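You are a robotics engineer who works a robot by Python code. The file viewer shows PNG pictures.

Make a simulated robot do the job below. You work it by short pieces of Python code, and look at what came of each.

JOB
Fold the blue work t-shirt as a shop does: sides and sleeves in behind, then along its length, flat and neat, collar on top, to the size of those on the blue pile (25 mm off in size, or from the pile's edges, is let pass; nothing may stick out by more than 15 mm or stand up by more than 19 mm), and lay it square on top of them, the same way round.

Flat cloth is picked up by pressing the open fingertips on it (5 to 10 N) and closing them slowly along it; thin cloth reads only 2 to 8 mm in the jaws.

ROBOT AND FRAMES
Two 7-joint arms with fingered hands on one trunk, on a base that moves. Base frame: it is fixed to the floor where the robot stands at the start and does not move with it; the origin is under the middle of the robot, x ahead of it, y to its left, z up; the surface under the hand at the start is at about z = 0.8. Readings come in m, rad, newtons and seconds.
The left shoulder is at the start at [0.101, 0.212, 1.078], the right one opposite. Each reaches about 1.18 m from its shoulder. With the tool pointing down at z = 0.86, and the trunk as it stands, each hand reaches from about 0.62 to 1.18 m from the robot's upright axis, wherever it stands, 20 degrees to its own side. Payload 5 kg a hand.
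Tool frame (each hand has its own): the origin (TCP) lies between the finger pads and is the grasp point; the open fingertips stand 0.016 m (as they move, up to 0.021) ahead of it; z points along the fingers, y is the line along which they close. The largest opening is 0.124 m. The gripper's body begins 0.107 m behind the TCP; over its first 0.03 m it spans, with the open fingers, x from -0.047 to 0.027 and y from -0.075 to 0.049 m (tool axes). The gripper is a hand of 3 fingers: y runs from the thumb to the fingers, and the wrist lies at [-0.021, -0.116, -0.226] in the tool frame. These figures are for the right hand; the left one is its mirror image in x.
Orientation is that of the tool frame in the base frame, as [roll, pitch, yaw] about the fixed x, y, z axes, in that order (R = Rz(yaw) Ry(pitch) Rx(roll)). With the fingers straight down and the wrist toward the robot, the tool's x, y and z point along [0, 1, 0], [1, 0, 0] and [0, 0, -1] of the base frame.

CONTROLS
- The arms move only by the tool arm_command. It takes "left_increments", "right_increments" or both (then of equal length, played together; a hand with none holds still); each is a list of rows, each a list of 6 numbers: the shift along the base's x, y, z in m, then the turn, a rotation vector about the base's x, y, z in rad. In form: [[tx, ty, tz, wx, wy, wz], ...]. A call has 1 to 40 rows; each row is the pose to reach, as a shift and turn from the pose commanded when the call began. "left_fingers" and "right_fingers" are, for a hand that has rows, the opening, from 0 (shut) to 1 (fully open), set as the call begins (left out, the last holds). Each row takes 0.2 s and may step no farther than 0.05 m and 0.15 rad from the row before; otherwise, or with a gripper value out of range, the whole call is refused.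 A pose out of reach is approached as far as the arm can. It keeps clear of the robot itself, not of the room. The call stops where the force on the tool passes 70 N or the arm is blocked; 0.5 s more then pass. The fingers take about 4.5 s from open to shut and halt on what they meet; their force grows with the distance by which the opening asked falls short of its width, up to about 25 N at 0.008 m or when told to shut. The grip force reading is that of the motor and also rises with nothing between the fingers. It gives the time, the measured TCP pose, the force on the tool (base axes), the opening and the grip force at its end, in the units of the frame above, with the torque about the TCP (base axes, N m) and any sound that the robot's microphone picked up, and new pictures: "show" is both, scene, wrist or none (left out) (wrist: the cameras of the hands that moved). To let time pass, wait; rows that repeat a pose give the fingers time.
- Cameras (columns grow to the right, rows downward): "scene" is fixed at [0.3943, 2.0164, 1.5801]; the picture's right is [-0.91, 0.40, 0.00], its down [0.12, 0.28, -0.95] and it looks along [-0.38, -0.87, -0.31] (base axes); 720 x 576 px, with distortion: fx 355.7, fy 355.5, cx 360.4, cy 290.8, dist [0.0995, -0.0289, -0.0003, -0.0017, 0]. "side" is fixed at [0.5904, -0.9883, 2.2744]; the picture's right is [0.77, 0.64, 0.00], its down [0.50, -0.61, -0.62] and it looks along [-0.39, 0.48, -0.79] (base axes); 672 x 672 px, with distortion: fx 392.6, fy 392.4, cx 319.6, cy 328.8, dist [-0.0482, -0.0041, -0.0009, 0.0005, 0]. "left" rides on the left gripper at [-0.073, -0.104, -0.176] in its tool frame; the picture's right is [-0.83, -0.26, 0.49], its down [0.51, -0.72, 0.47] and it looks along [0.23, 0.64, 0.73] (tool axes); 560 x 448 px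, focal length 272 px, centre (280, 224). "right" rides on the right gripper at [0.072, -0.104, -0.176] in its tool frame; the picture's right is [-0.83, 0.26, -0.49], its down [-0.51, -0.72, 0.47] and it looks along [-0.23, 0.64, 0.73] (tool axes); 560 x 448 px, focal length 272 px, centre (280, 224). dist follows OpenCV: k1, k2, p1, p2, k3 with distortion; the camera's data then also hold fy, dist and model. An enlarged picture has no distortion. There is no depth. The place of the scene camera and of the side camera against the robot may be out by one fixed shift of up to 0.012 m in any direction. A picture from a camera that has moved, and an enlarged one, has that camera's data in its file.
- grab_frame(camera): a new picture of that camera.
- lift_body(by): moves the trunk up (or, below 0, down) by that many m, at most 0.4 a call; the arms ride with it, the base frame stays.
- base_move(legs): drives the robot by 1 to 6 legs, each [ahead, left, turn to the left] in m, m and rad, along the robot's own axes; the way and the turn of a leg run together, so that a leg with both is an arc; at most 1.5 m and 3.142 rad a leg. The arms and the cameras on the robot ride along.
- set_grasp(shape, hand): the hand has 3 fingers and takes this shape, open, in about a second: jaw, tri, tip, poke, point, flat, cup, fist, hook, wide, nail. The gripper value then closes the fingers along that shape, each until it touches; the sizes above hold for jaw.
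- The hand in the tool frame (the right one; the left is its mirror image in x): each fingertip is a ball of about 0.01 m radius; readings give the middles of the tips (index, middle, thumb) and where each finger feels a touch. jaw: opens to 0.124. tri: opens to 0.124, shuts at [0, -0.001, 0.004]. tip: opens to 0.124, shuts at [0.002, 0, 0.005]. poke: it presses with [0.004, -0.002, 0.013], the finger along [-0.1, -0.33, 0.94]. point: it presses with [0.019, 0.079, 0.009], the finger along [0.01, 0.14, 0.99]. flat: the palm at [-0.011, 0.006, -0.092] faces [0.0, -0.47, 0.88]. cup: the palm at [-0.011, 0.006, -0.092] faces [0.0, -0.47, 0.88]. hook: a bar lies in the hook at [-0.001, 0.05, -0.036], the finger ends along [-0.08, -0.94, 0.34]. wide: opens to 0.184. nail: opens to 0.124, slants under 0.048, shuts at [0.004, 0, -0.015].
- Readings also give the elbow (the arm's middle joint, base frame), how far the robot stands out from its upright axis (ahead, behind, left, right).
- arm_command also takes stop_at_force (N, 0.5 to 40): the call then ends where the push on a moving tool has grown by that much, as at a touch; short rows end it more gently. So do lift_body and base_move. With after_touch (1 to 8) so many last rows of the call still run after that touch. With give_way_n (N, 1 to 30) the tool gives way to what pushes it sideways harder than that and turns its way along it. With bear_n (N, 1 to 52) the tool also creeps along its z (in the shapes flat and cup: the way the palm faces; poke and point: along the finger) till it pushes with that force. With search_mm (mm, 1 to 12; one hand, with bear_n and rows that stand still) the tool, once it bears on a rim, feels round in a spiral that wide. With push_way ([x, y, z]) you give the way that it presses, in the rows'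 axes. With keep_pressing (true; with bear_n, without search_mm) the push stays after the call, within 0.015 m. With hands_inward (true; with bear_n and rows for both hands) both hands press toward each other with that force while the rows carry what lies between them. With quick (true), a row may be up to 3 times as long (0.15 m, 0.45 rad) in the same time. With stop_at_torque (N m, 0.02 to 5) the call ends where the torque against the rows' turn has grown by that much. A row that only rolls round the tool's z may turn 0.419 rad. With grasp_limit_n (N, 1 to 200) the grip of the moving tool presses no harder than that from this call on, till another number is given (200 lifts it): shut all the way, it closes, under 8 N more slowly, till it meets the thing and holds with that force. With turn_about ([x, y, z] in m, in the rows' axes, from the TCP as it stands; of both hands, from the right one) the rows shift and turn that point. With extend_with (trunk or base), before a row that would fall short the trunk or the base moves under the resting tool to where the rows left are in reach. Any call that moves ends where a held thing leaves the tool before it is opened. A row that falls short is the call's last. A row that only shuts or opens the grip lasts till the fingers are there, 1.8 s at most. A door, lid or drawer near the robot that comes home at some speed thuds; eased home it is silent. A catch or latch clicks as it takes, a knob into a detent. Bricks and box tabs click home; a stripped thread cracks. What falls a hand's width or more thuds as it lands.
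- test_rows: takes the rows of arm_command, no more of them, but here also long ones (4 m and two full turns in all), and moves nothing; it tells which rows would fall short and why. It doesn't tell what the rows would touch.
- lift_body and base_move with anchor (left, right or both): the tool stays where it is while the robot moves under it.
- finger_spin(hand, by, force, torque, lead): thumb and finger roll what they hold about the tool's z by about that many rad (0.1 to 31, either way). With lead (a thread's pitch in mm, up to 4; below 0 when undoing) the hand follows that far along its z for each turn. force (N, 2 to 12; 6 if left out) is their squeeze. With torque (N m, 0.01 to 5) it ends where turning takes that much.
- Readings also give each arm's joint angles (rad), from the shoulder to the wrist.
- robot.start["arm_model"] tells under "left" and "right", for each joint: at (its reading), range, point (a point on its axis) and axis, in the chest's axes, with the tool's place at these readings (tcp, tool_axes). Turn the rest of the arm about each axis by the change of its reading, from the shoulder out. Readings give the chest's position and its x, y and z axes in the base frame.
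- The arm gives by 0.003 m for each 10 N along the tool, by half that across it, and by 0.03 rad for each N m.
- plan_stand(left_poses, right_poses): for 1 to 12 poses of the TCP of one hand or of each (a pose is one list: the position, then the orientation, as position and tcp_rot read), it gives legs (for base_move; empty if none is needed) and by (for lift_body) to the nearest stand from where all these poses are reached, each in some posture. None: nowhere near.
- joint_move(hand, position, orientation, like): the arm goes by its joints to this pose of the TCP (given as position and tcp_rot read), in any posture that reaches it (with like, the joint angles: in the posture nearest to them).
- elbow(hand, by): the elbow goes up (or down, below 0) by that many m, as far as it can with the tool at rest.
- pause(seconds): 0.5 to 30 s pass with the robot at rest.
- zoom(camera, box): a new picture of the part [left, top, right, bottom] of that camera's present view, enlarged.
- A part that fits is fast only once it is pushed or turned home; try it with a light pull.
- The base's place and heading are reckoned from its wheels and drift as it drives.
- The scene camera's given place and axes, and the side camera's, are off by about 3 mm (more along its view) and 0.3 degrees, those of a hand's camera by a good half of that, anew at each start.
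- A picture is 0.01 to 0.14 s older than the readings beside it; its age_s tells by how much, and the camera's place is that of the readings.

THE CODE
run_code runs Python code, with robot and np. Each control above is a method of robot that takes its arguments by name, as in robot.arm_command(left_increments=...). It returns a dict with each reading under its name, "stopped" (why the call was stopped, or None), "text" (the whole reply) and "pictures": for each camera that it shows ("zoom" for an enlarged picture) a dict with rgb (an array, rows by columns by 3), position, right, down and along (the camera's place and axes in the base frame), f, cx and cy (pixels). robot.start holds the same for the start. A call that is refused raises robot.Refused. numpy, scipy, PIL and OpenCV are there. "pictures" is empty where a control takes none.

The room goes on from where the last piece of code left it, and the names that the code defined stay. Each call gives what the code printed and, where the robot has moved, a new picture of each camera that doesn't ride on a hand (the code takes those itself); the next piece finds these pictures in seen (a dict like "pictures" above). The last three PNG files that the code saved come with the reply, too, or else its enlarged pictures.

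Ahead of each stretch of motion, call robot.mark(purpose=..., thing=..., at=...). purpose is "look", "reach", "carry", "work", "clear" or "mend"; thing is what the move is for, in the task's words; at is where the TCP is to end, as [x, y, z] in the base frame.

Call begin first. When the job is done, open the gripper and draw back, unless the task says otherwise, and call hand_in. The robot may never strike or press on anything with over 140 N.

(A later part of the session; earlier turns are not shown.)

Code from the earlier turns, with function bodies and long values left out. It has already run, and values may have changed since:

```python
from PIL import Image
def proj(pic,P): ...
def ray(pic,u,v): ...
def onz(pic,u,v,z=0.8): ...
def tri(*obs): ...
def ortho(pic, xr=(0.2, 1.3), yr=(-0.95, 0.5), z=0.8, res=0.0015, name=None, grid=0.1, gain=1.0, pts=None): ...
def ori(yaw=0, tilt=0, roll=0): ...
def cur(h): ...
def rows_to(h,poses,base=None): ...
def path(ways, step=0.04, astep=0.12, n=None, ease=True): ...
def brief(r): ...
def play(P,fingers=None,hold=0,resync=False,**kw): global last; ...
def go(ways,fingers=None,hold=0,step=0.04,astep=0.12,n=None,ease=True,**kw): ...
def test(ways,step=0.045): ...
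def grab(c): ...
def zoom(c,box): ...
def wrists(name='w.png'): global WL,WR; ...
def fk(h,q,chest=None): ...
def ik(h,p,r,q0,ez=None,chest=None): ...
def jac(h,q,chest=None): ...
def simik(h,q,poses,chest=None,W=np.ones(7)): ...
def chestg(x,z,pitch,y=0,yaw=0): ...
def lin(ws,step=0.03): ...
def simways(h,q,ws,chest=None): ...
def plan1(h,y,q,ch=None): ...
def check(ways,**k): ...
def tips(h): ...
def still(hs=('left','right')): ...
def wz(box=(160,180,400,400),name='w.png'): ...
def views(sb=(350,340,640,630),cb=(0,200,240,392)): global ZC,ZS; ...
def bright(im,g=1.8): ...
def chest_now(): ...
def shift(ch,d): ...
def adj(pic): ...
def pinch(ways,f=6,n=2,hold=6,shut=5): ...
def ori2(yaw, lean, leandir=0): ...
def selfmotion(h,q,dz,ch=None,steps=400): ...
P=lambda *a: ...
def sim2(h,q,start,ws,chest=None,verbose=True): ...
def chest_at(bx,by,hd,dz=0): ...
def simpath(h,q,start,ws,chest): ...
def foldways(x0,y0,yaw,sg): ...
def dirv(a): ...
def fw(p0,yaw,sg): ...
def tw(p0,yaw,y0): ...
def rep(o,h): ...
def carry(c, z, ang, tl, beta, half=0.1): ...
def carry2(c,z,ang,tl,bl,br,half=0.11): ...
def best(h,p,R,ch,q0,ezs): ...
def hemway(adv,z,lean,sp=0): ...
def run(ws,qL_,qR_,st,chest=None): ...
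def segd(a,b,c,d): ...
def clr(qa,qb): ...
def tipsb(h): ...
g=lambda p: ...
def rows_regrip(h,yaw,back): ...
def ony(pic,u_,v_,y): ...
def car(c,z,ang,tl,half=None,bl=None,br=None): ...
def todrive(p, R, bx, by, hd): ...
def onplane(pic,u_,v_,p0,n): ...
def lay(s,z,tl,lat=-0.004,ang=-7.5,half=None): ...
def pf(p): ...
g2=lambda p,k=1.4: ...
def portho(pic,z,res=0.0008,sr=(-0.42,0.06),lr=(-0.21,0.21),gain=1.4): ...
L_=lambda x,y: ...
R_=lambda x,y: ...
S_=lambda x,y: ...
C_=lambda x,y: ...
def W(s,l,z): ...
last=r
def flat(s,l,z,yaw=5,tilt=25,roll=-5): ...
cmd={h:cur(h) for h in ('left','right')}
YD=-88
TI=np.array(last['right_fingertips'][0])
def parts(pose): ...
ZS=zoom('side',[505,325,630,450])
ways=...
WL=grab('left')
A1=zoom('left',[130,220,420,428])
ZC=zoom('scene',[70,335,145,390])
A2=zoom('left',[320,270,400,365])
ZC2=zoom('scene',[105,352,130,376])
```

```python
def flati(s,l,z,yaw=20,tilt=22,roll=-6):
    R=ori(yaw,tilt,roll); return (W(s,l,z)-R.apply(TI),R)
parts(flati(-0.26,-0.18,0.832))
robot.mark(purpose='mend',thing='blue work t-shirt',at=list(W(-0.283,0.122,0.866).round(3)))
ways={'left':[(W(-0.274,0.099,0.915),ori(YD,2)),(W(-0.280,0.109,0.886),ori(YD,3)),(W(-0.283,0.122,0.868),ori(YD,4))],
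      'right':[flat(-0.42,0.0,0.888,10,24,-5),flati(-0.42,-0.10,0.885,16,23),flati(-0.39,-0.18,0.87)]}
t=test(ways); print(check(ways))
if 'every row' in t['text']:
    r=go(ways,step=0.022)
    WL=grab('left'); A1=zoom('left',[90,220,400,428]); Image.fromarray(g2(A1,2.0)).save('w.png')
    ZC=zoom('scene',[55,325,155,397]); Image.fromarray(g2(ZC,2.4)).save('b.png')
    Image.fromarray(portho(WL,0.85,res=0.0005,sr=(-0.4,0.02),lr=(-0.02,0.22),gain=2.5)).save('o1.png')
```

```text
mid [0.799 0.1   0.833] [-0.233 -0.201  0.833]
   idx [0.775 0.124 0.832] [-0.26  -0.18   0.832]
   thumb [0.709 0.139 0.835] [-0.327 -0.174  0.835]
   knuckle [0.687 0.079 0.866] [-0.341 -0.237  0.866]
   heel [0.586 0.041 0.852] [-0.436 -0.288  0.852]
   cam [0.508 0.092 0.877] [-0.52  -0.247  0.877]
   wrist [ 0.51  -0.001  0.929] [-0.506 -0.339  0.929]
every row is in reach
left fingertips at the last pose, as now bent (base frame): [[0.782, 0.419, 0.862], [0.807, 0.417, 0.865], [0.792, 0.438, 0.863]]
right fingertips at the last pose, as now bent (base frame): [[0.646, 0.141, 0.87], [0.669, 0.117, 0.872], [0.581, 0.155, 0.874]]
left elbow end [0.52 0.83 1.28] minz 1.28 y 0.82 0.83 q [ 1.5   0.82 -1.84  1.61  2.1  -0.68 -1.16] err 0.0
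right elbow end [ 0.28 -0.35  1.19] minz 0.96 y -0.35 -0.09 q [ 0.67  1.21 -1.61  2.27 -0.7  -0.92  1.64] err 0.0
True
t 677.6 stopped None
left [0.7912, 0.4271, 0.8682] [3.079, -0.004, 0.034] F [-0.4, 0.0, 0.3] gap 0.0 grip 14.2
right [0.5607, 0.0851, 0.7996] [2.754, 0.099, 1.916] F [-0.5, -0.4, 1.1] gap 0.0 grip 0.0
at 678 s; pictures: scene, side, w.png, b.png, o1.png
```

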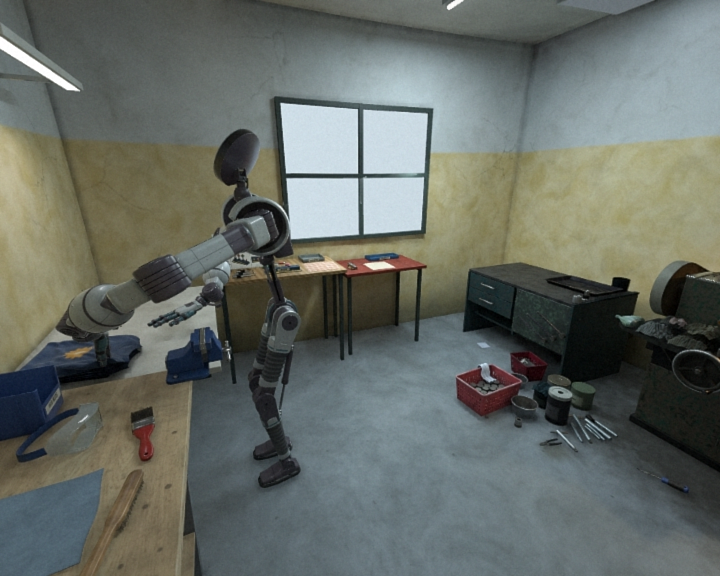

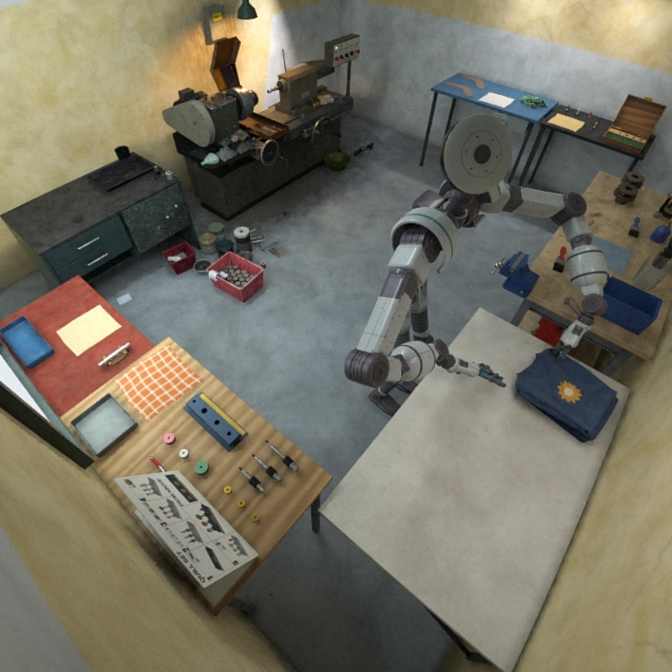

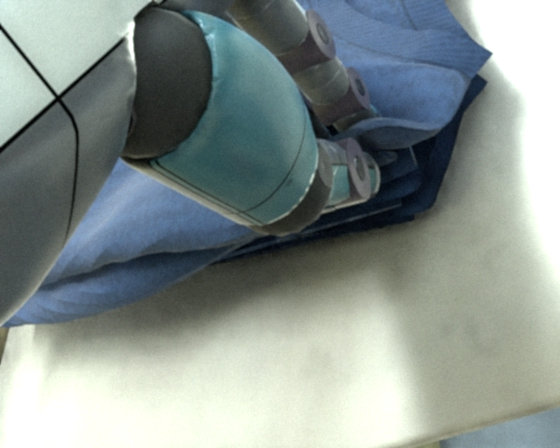

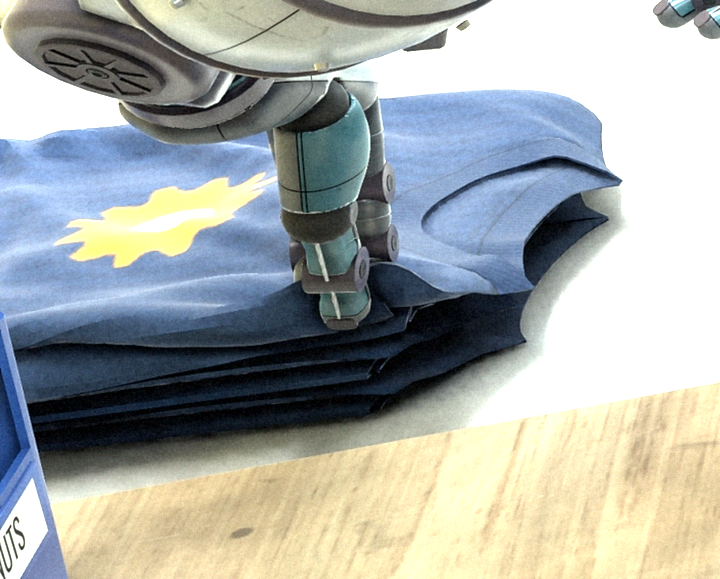

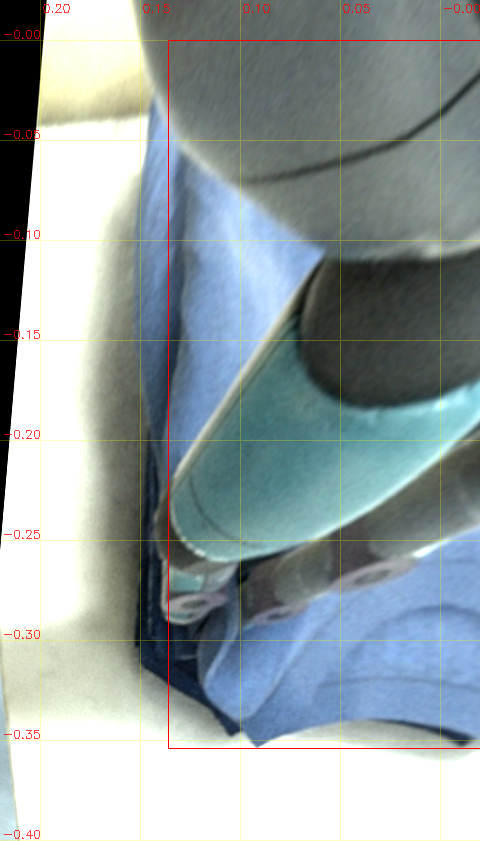

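```python
PP=[(W(-0.283,l_,z_),ori(YD,4)) for l_,z_ in [(0.124,0.868),(0.128,0.869),(0.133,0.872),(0.137,0.880),(0.138,0.895)]]
sv=cmd['left']; cmd['left']=PP[-1]
P2=path({'left':[(W(-0.28,0.09,0.925),ori(YD-1,3)),(W(-0.272,-0.07,0.925),ori(-94,-2)),(W(-0.268,-0.122,0.895),ori(-96,-4))]},step=0.035)['left']; cmd['left']=sv
PP={'left':PP+P2[1:]}
t=robot.test_rows(left_increments=rows_to('left',PP['left'],cmd['left'])); print(t['text'])
o=simik('left',last['left_joint angles'],PP['left']); print(o[-1],clr(o[-1][0],np.array(last['right_joint angles'])))
if 'every row' in t['text']:
    robot.mark(purpose='mend',thing='blue work t-shirt',at=list(W(-0.268,-0.122,0.855).round(3)))
    r=play(PP,fingers=0.35)
    print([pf(x) for x in tipsb('left')])
    wrists(); Image.fromarray(np.hstack([g2(WL,1.6),g2(WR,1.6)])).save('w.png')
    ZC=zoom('scene',[45,315,155,397]); Image.fromarray(g2(ZC,2.2)).save('b.png')
    ZS=zoom('side',[500,335,625,460]); Image.fromarray(g2(ZS,1.6)).save('a.png')
```

```text
every row is in reach
left fingertips at the last pose, as now bent (base frame): [[0.764, 0.177, 0.888], [0.788, 0.172, 0.89], [0.777, 0.195, 0.892]]
(array([ 1.65226808,  0.3634953 , -1.96118905,  1.55321699,  1.88410318,
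       -0.65834226, -0.70848075]), array([0.63592013, 0.64538713, 1.31226683]), np.float64(2.939995508569684e-15)) 0.434
t 681.2 stopped None
left [0.7742, 0.1828, 0.8952] [-3.07, -0.003, -0.104] F [-0.3, 0.5, 0.8] gap 0.0432 grip 0.1
right [0.5609, 0.0854, 0.8002] [2.752, 0.099, 1.916] F [0.1, -0.5, 0.7] gap 0.0 grip 0.1
[array([-0.276, -0.155,  0.887]), array([-0.252, -0.153,  0.888]), array([-0.269, -0.089,  0.893])]
at 681 s; pictures: scene, side, w.png, b.png, a.png
```

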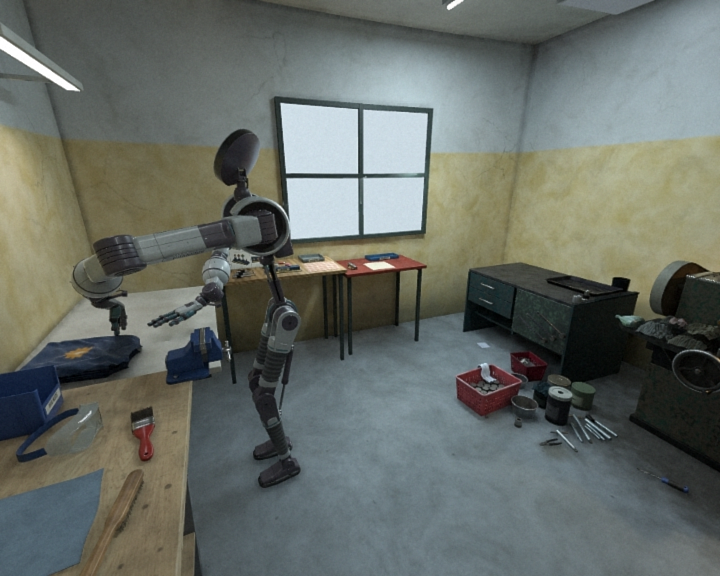

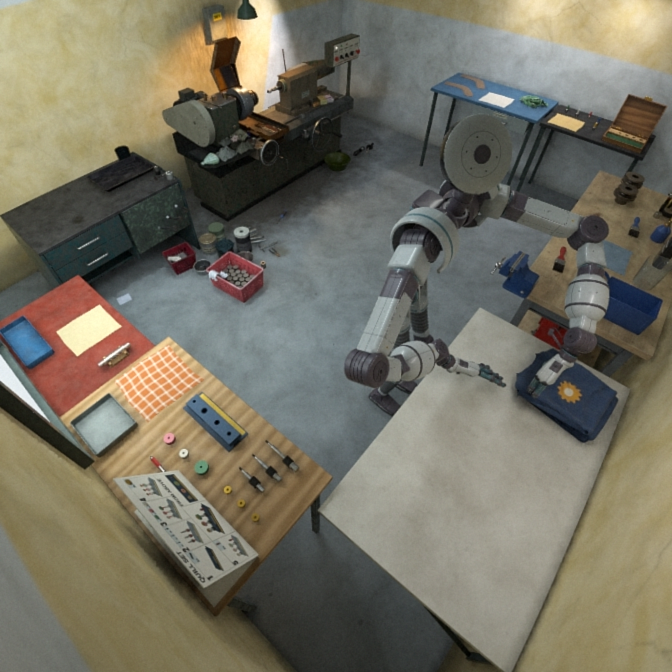

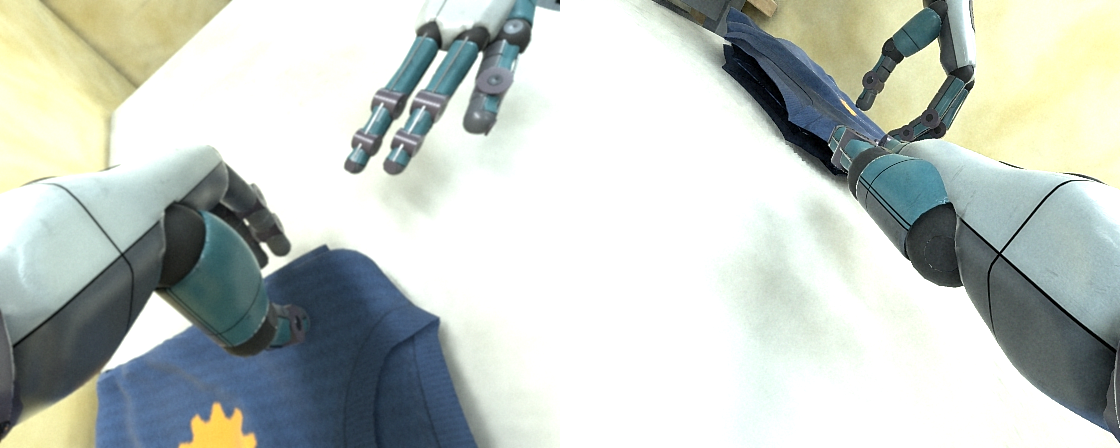

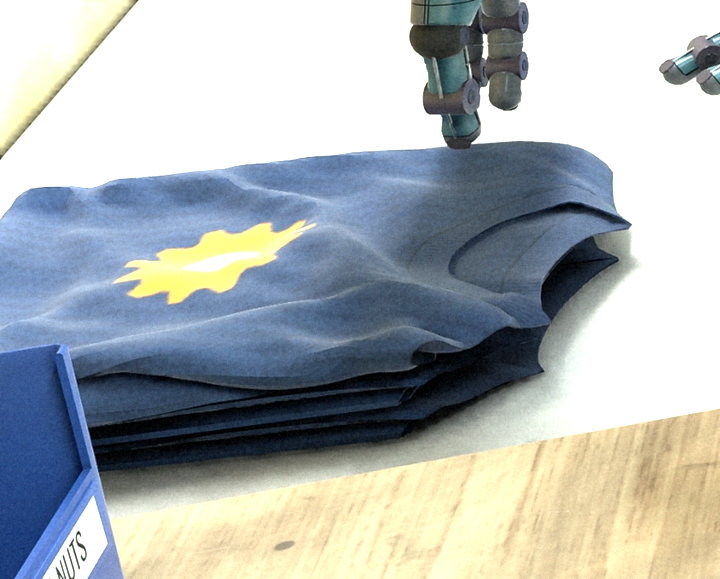

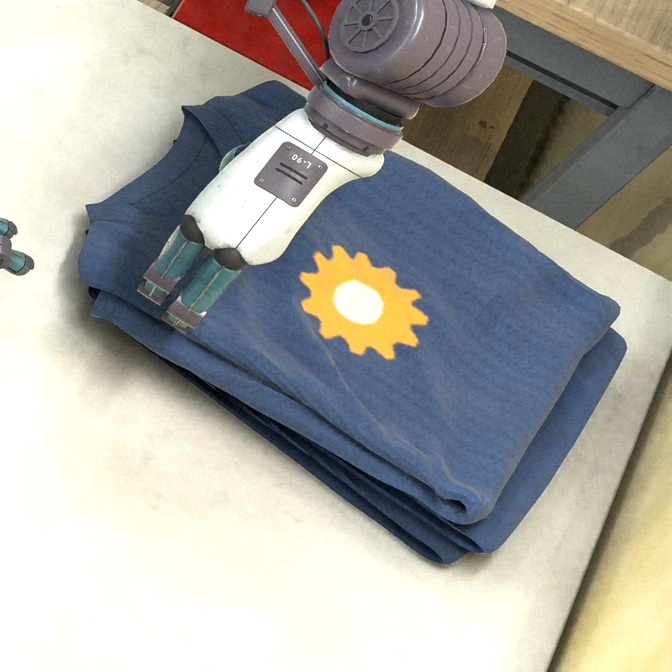

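```python
print([pf(onz(adj(ZS),140,308,z)) for z in (0.838,0.845)],pf(onz(adj(ZS),125,333,0.83)))
r=go({'left':[(W(-0.268,-0.124,0.860),ori(-96,-4))]},step=0.012,stop_at_force=2.5)
PP={'left':[(W(-0.268,-0.124+0.010*k/7,0.860-0.0015*k/7),ori(-96,-4-3*k/7)) for k in range(1,8)]}
r=play(PP,fingers=0.0,hold=3)
print(r['left_fingertips'])
ZS=zoom('side',[505,365,565,425]); Image.fromarray(g2(ZS,1.8)).save('a.png')
WL=grab('left'); A1=zoom('left',[210,200,390,344]); Image.fromarray(g2(A1,1.9)).save('w.png')
```

```text
[array([-0.279, -0.134,  0.838]), array([-0.279, -0.139,  0.845])] [-0.275 -0.158  0.83 ]
t 683.3 stopped None
left [0.7739, 0.1814, 0.8601] [-3.07, -0.003, -0.104] F [-0.2, 0.5, 0.7] gap 0.0432 grip 0.1
right [0.5607, 0.0853, 0.7998] [2.752, 0.099, 1.916] F [0.0, -0.1, 0.9] gap 0.0 grip 0.0
t 685.7 stopped None
left [0.7755, 0.1904, 0.8598] [-3.021, -0.005, -0.105] F [0.1, 0.2, 3.2] gap 0.0004 grip 15.4
right [0.5604, 0.0854, 0.7997] [2.752, 0.099, 1.916] F [-0.2, 0.0, 0.7] gap 0.0 grip 0.1
[[-0.0084, 0.008, 0.0044], [0.0162, 0.0079, 0.0046], [0.0006, -0.0162, 0.0037]]
at 686 s; pictures: scene, side, a.png, w.png
```

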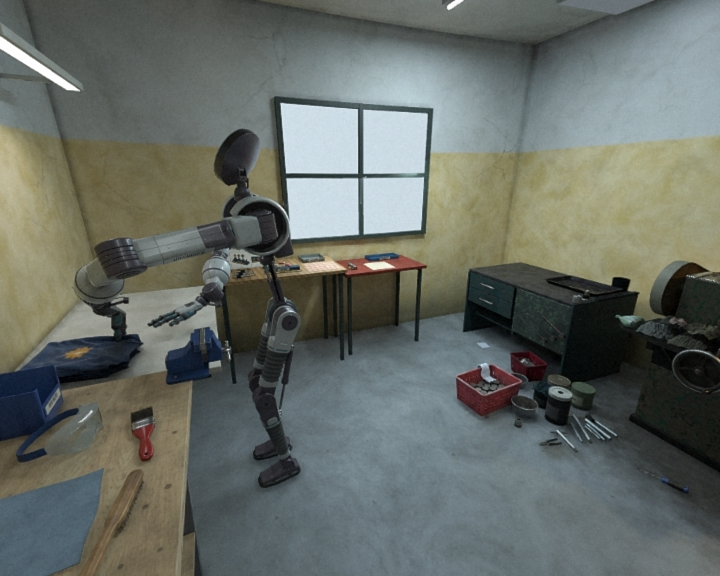

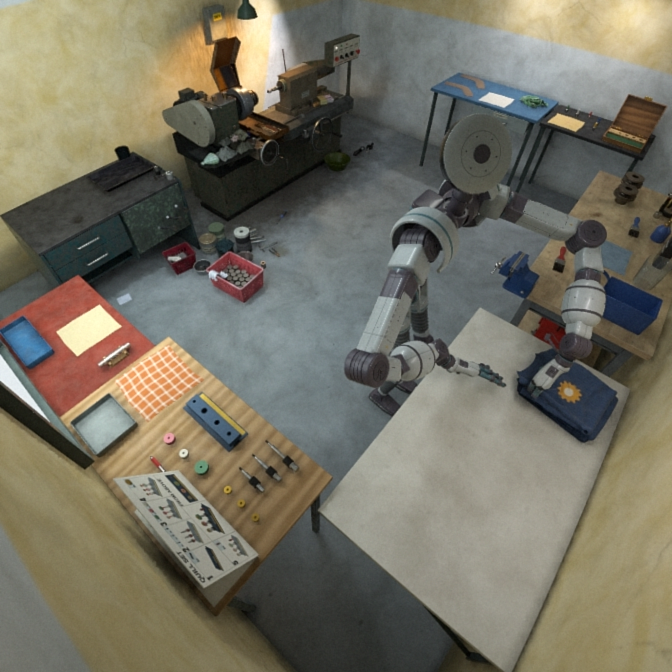

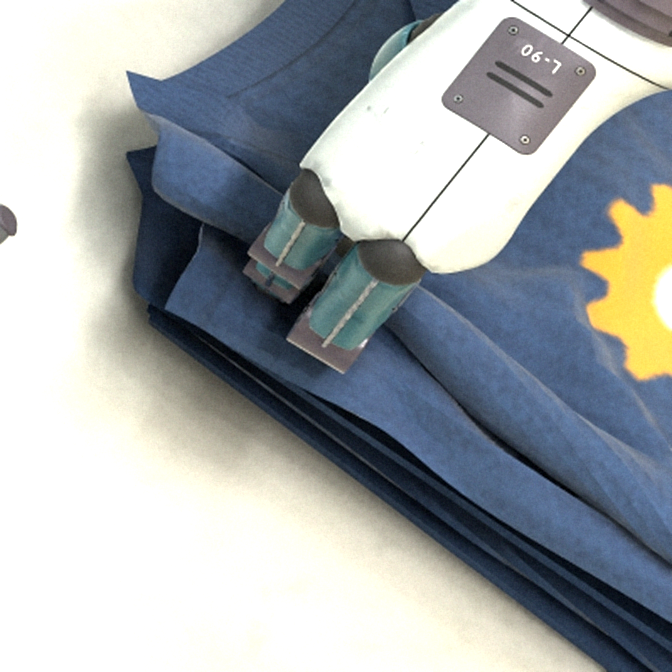

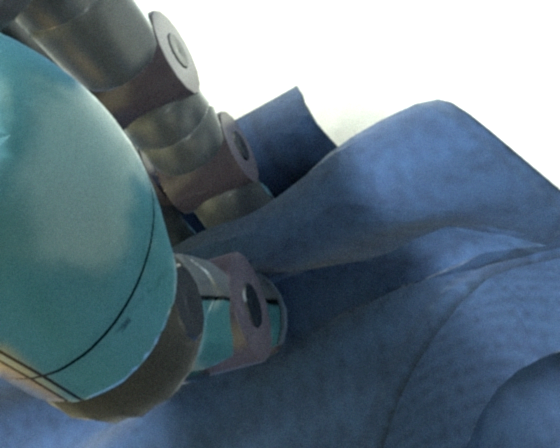

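```python
print([pf(onz(adj(ZS),*uv,0.84)) for uv in [(168,310),(300,385),(440,478),(670,622)]],[pf(onz(adj(ZS),*uv,0.83)) for uv in [(135,290),(400,470)]])
r=go({'left':[(W(-0.268,-0.113,0.872),ori(-96,-5)),(W(-0.266,-0.108,0.895),ori(-96,-3))]},step=0.010)
print(r['left_fingertips'])
ZS=zoom('side',[505,365,595,455]); Image.fromarray(g2(ZS,2.0)).save('a.png')
Image.fromarray(portho(adj(ZS),0.84,res=0.0005,sr=(-0.4,0.02),lr=(-0.2,0.0),gain=2.2)).save('o1.png')
WR=grab('right'); A1=zoom('right',[150,0,400,200]); Image.fromarray(g2(A1,2.0)).save('w.png')
```

```text
[array([-0.3  , -0.153,  0.84 ]), array([-0.249, -0.146,  0.84 ]), array([-0.193, -0.144,  0.84 ]), array([-0.107, -0.137,  0.84 ])] [array([-0.314, -0.147,  0.83 ]), array([-0.205, -0.144,  0.83 ])]
t 688.1 stopped None
left [0.778, 0.1962, 0.8959] [-3.086, -0.005, -0.105] F [0.0, 0.6, -0.3] gap 0.0 grip 14.3
right [0.5611, 0.0853, 0.8002] [2.752, 0.099, 1.916] F [-0.4, 0.1, 0.4] gap 0.0 grip 0.2
[[-0.0074, 0.0089, 0.0063], [0.0145, 0.0084, 0.0051], [0.0006, -0.0162, 0.0037]]
at 691 s; pictures: scene, side, a.png, o1.png, w.png
```

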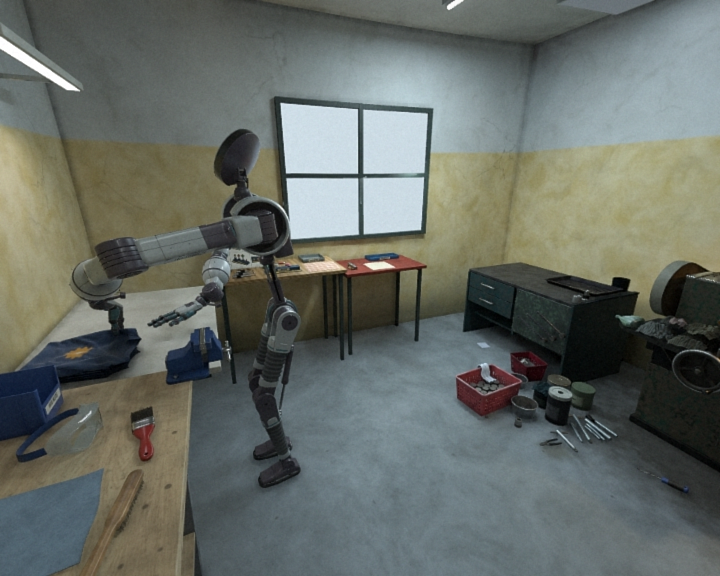

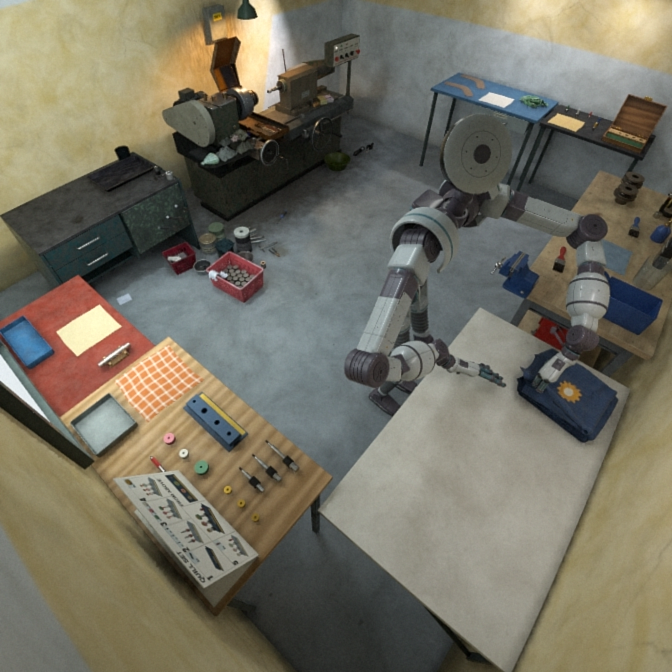

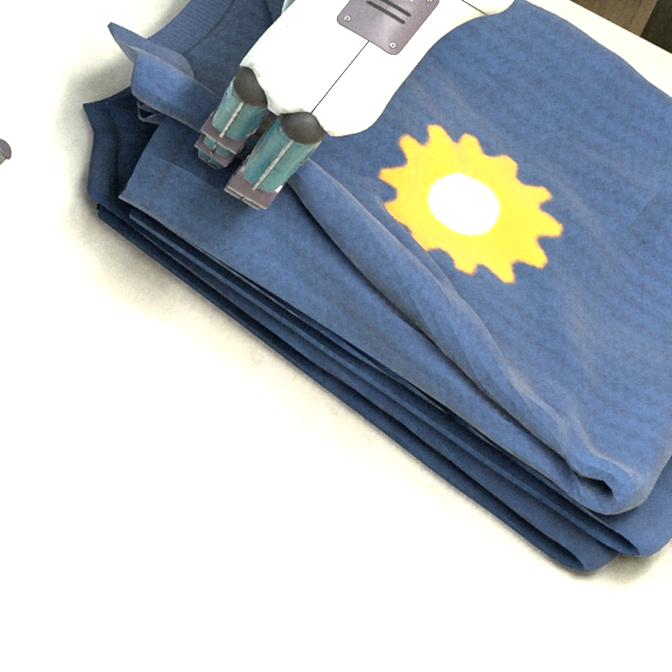

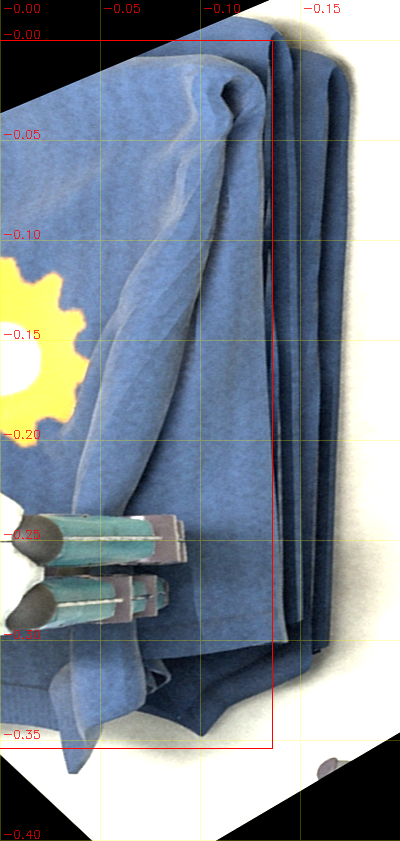

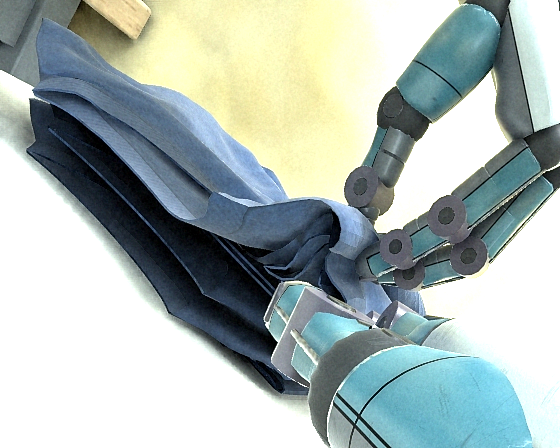

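```python
WL=grab('left'); A2=zoom('left',[230,190,410,334]); Image.fromarray(g2(A2,2.0)).save('w.png')
ZC=zoom('scene',[100,322,150,362]); Image.fromarray(g2(ZC,2.2)).save('b.png')
ZS2=zoom('side',[512,370,552,410]); Image.fromarray(g2(ZS2,2.4)).save('a.png')
```

```text
at 692 s; pictures: w.png, b.png, a.png
```

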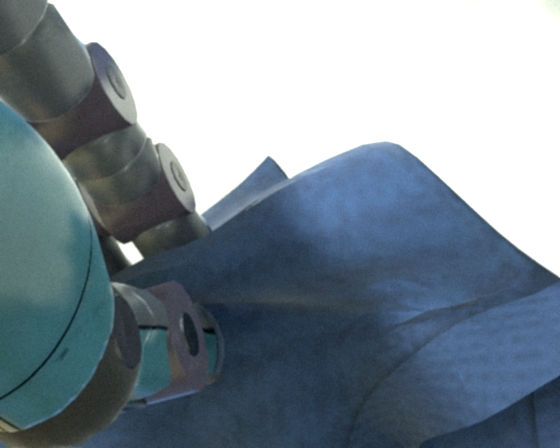

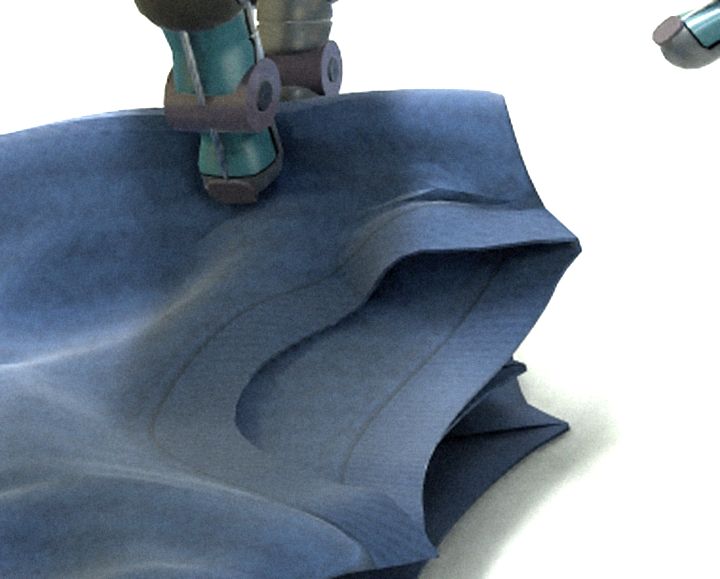

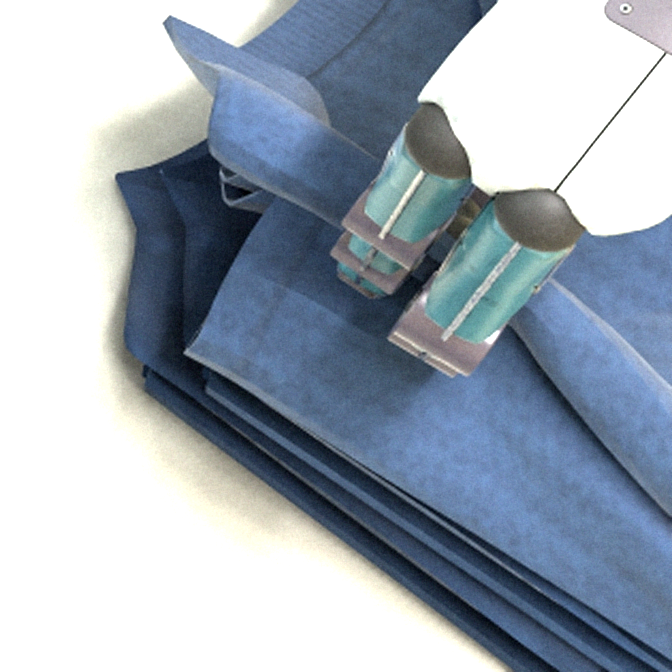

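```python
p_,e_=tri((A2,269,156),(adj(ZS2),185,353)); print('hem corner',pf(p_),e_)
p_,e_=tri((A1,424,305),(adj(ZS2),185,353)); print('hem corner via right cam',pf(p_),e_)
p_,e_=tri((adj(ZC),524,368),(adj(ZS2),162,170)); print('pile top R tip',pf(p_),e_)
p_,e_=tri((adj(ZC),569,427),(adj(ZS2),116,175)); print('pile bottom R tip',pf(p_),e_)
print([pf(onz(adj(ZS2),*uv,z)) for uv,z in [((207,377),0.833),((207,390),0.826),((145,372),0.812),((145,390),0.802)]])
print([pf(x) for x in tipsb('left')])
```

```text
hem corner [-0.299 -0.152  0.851] [0.0008 0.0008]
hem corner via right cam [-0.302 -0.171  0.889] [0.0095 0.0095]
pile top R tip [-0.34  -0.072  0.82 ] [0.0005 0.0005]
pile bottom R tip [-0.35  -0.068  0.8  ] [0.0007 0.0007]
[array([-0.291, -0.14 ,  0.833]), array([-0.289, -0.139,  0.826]), array([-0.306, -0.136,  0.812]), array([-0.302, -0.134,  0.802])]
[array([-0.273, -0.117,  0.889]), array([-0.251, -0.116,  0.89 ]), array([-0.266, -0.092,  0.893])]
at 692 s; pictures: none, as the robot has not moved
```

```python
r=go({'left':[(W(-0.266,-0.088,0.89),ori(-96,-3)),(W(-0.267,-0.070,0.876),ori(-96,-3)),(W(-0.268,-0.068,0.864),ori(-96,-3))]},step=0.012,stop_at_force=2.5)
ZS=zoom('side',[505,365,595,455]); Image.fromarray(g2(ZS,2.0)).save('a.png')
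Image.fromarray(portho(adj(ZS),0.84,res=0.0005,sr=(-0.4,0.02),lr=(-0.2,0.0),gain=2.2)).save('o1.png')
WR=grab('right'); A1=zoom('right',[170,20,370,180]); Image.fromarray(g2(A1,2.2)).save('w.png')
```

```text
t 694.6 stopped stopped in row 8 (left hand): the force on the tool changed by as much as was asked; the commanded pose now lies on the row's line, as far along as the tool got
left [0.7817, 0.2364, 0.8713] [-3.086, -0.004, -0.105] F [0.5, -0.2, 1.8] gap 0.0 grip 14.9
right [0.5602, 0.0854, 0.7994] [2.754, 0.099, 1.916] F [-0.5, 0.0, 0.2] gap 0.0 grip 0.0
at 695 s; pictures: scene, side, a.png, o1.png, w.png
```

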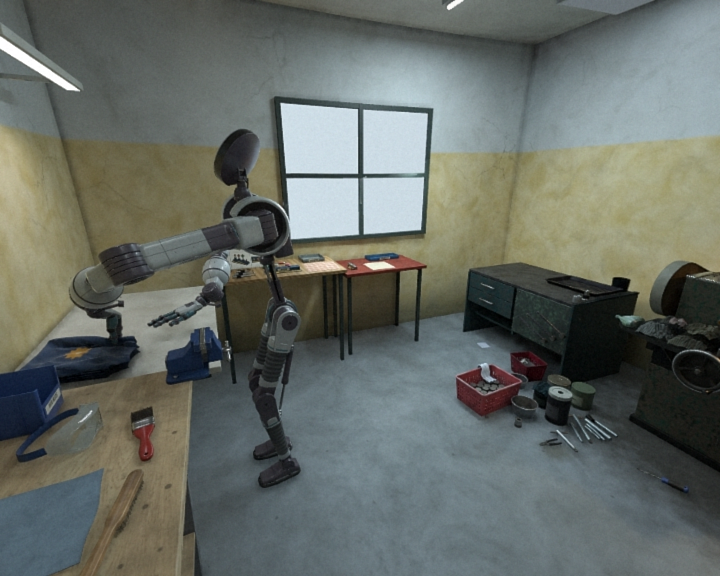

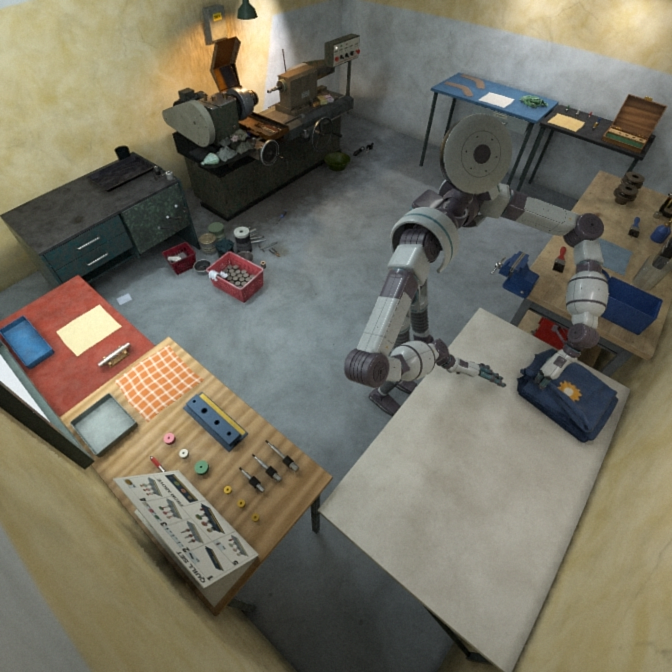

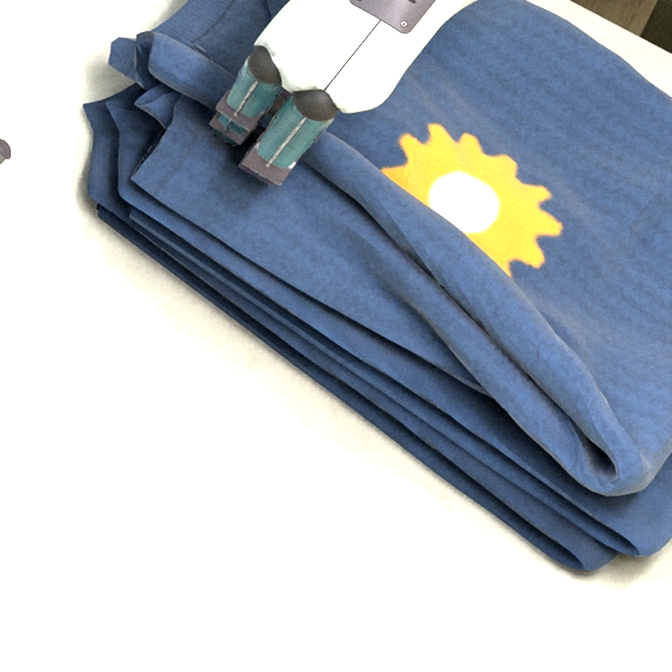

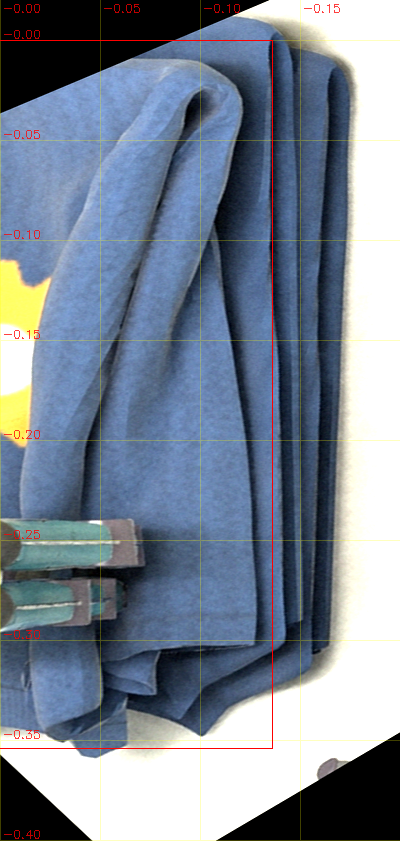

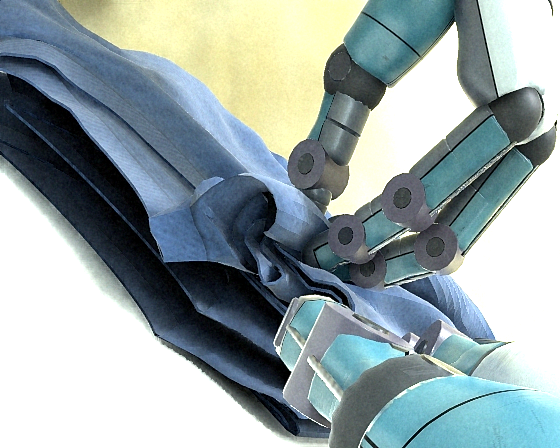

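```python
p0_=pf(cur('left')[0]); print(p0_)
PP={'left':[(W(-0.268,p0_[1]+dl,p0_[2]+dz),ori(-96,-3)) for dl,dz in [(0,0.001),(0.001,0.004),(0.002,0.007),(0.002,0.009),(0.002,0.009)]]}
r=play(PP,fingers=0.17,hold=1)
ZS=zoom('side',[505,365,595,455]); Image.fromarray(g2(ZS,2.0)).save('a.png')
WR=grab('right'); A1=zoom('right',[220,60,350,164]); WL=grab('left'); A2=zoom('left',[220,200,400,344]); Image.fromarray(np.hstack([g2(A1,2.4),g2(A2,2.0)])).save('w.png')
```

```text
[-0.268 -0.068  0.871]
t 696.4 stopped None
left [0.782, 0.2384, 0.8801] [-3.086, -0.005, -0.105] F [-0.3, 0.8, -0.1] gap 0.0212 grip 0.1
right [0.5607, 0.0853, 0.7998] [2.752, 0.099, 1.916] F [-0.3, 0.0, 0.3] gap 0.0 grip 0.1
at 696 s; pictures: scene, side, a.png, w.png
```

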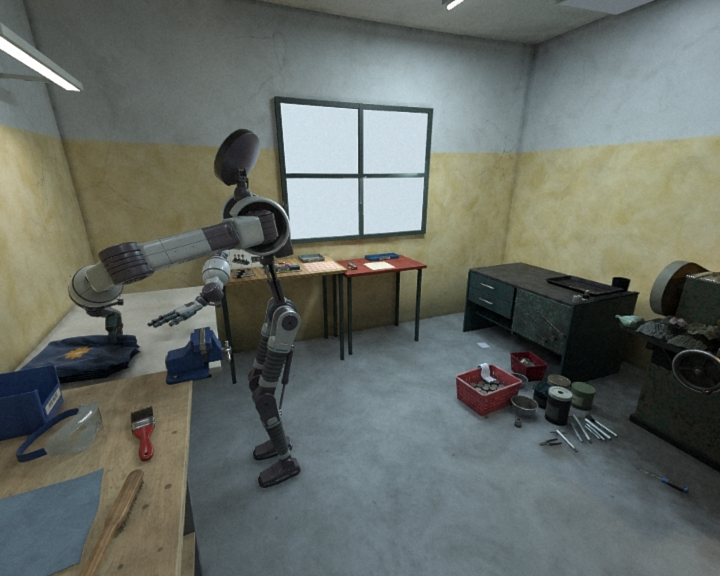

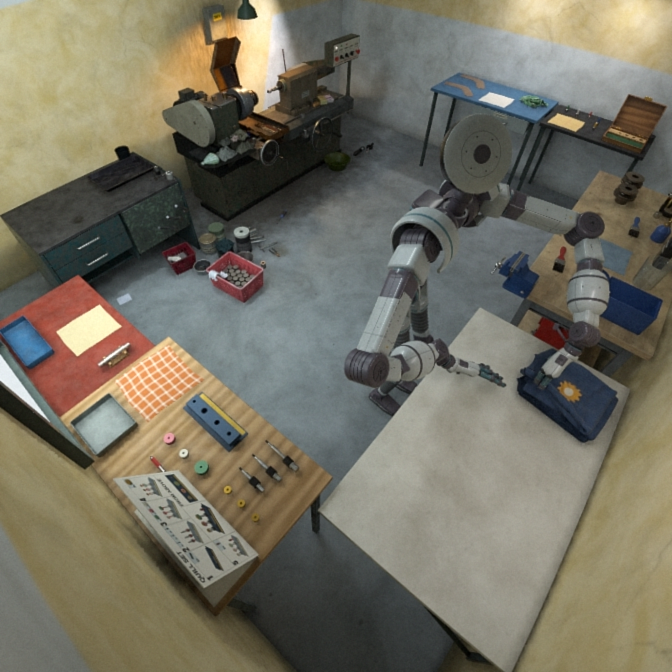

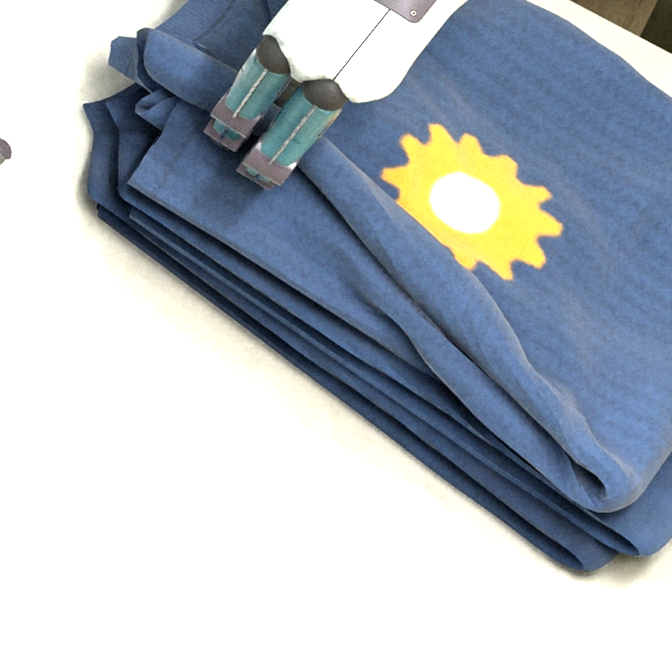

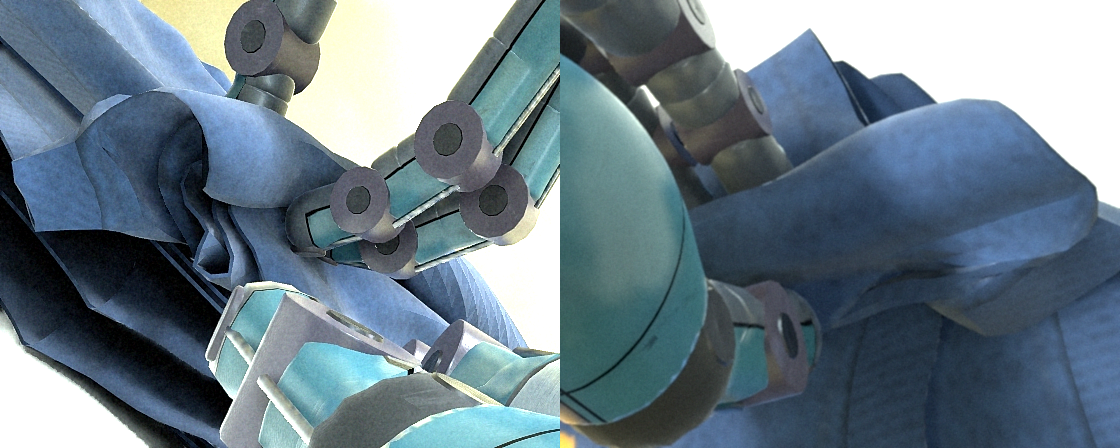

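```python
PP={'left':[(W(-0.268,-0.066,0.880+dz),ori(-96,-1)) for dz in (0.003,0.005,0.005,0.005)]}
r=play(PP,fingers=0.0,hold=3); print(r['left_fingertips'])
r=go({'left':[(W(-0.266,-0.074,0.905),ori(-96,0)),(W(-0.264,-0.084,0.922),ori(-96,0))]},step=0.012)
print(r['left_fingertips'])
ZS=zoom('side',[505,365,595,455]); Image.fromarray(g2(ZS,2.0)).save('a.png')
WR=grab('right'); A1=zoom('right',[190,30,370,174]); WL=grab('left'); A2=zoom('left',[220,200,400,344]); Image.fromarray(np.hstack([g2(A1,2.4),g2(A2,2.0)])).save('w.png')
```

```text
t 698.2 stopped None
left [0.7821, 0.2386, 0.885] [-3.123, -0.002, -0.106] F [-0.3, 0.4, 0.0] gap 0.0 grip 14.8
right [0.5606, 0.0854, 0.7997] [2.752, 0.099, 1.916] F [-0.1, -0.4, 0.2] gap 0.0 grip 0.0
[[-0.0078, 0.0078, 0.0058], [0.0146, 0.0083, 0.0052], [0.0005, -0.0148, 0.0048]]
t 700.4 stopped None
left [0.7835, 0.2198, 0.9214] [3.142, 0.004, -0.105] F [-0.1, 0.7, 0.1] gap 0.0 grip 14.9
right [0.5606, 0.0853, 0.7996] [2.754, 0.099, 1.916] F [-0.2, -0.1, 0.8] gap 0.0 grip 0.1
[[-0.0078, 0.0078, 0.0058], [0.0146, 0.0083, 0.0052], [0.0004, -0.0134, 0.0057]]
at 701 s; pictures: scene, side, a.png, w.png
```

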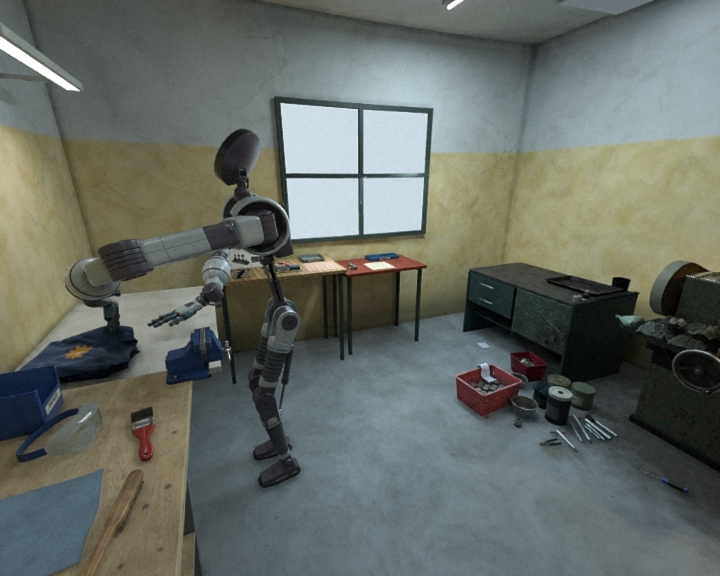

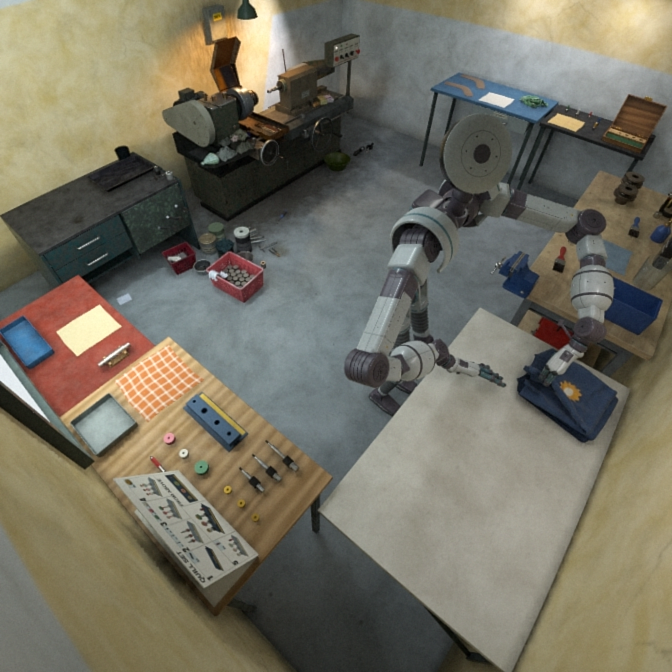

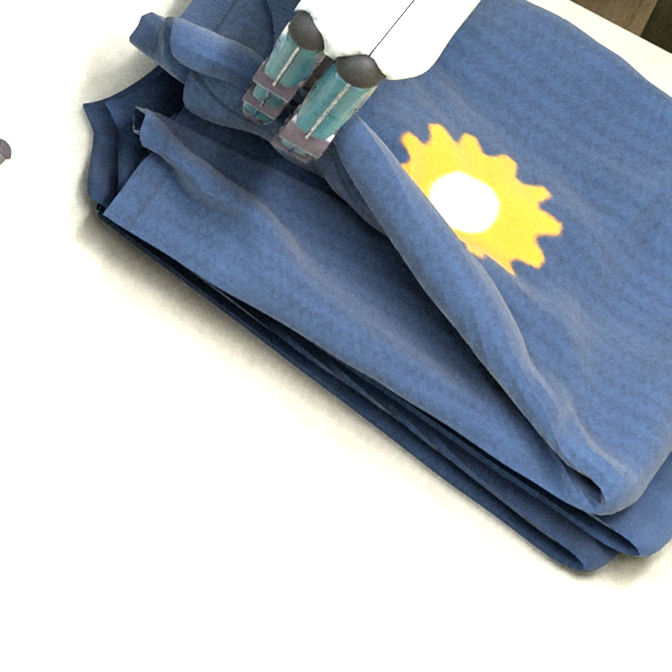

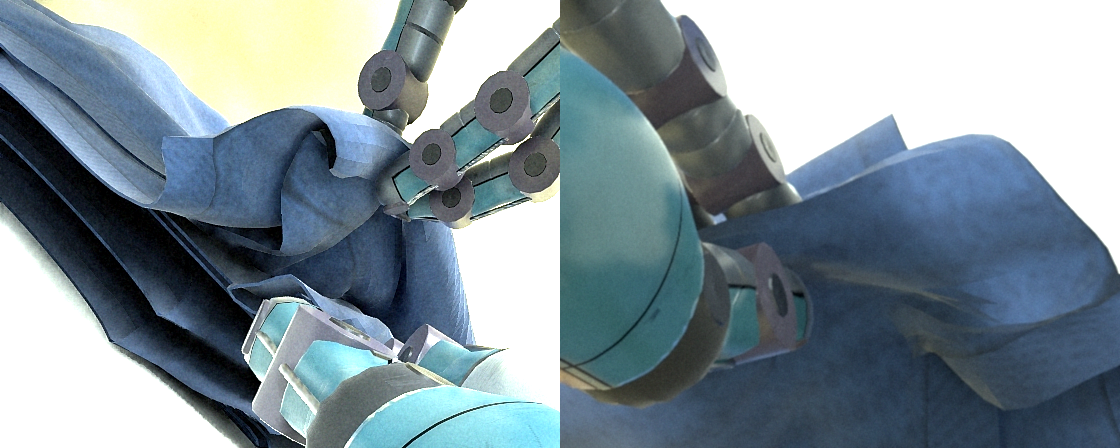

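```python
Image.fromarray(portho(adj(ZS),0.84,res=0.0005,sr=(-0.4,0.02),lr=(-0.2,0.02),gain=2.4)).save('o1.png')
ZS2=zoom('side',[512,365,562,415]); Image.fromarray(g2(ZS2,2.6)).save('a.png')
p_,e_=tri((A2,892-560,114),(adj(ZS),104,212)); print('hem corner',pf(p_),e_)
p_,e_=tri((A1,230,290),(adj(ZS),137,112)); print('inner loop',pf(p_),e_)
```

```text
hem corner [-0.301 -0.157  0.837] [0.0003 0.0003]
inner loop [-0.323 -0.084  0.844] [0.0004 0.0004]
at 701 s; pictures: o1.png, a.png
```

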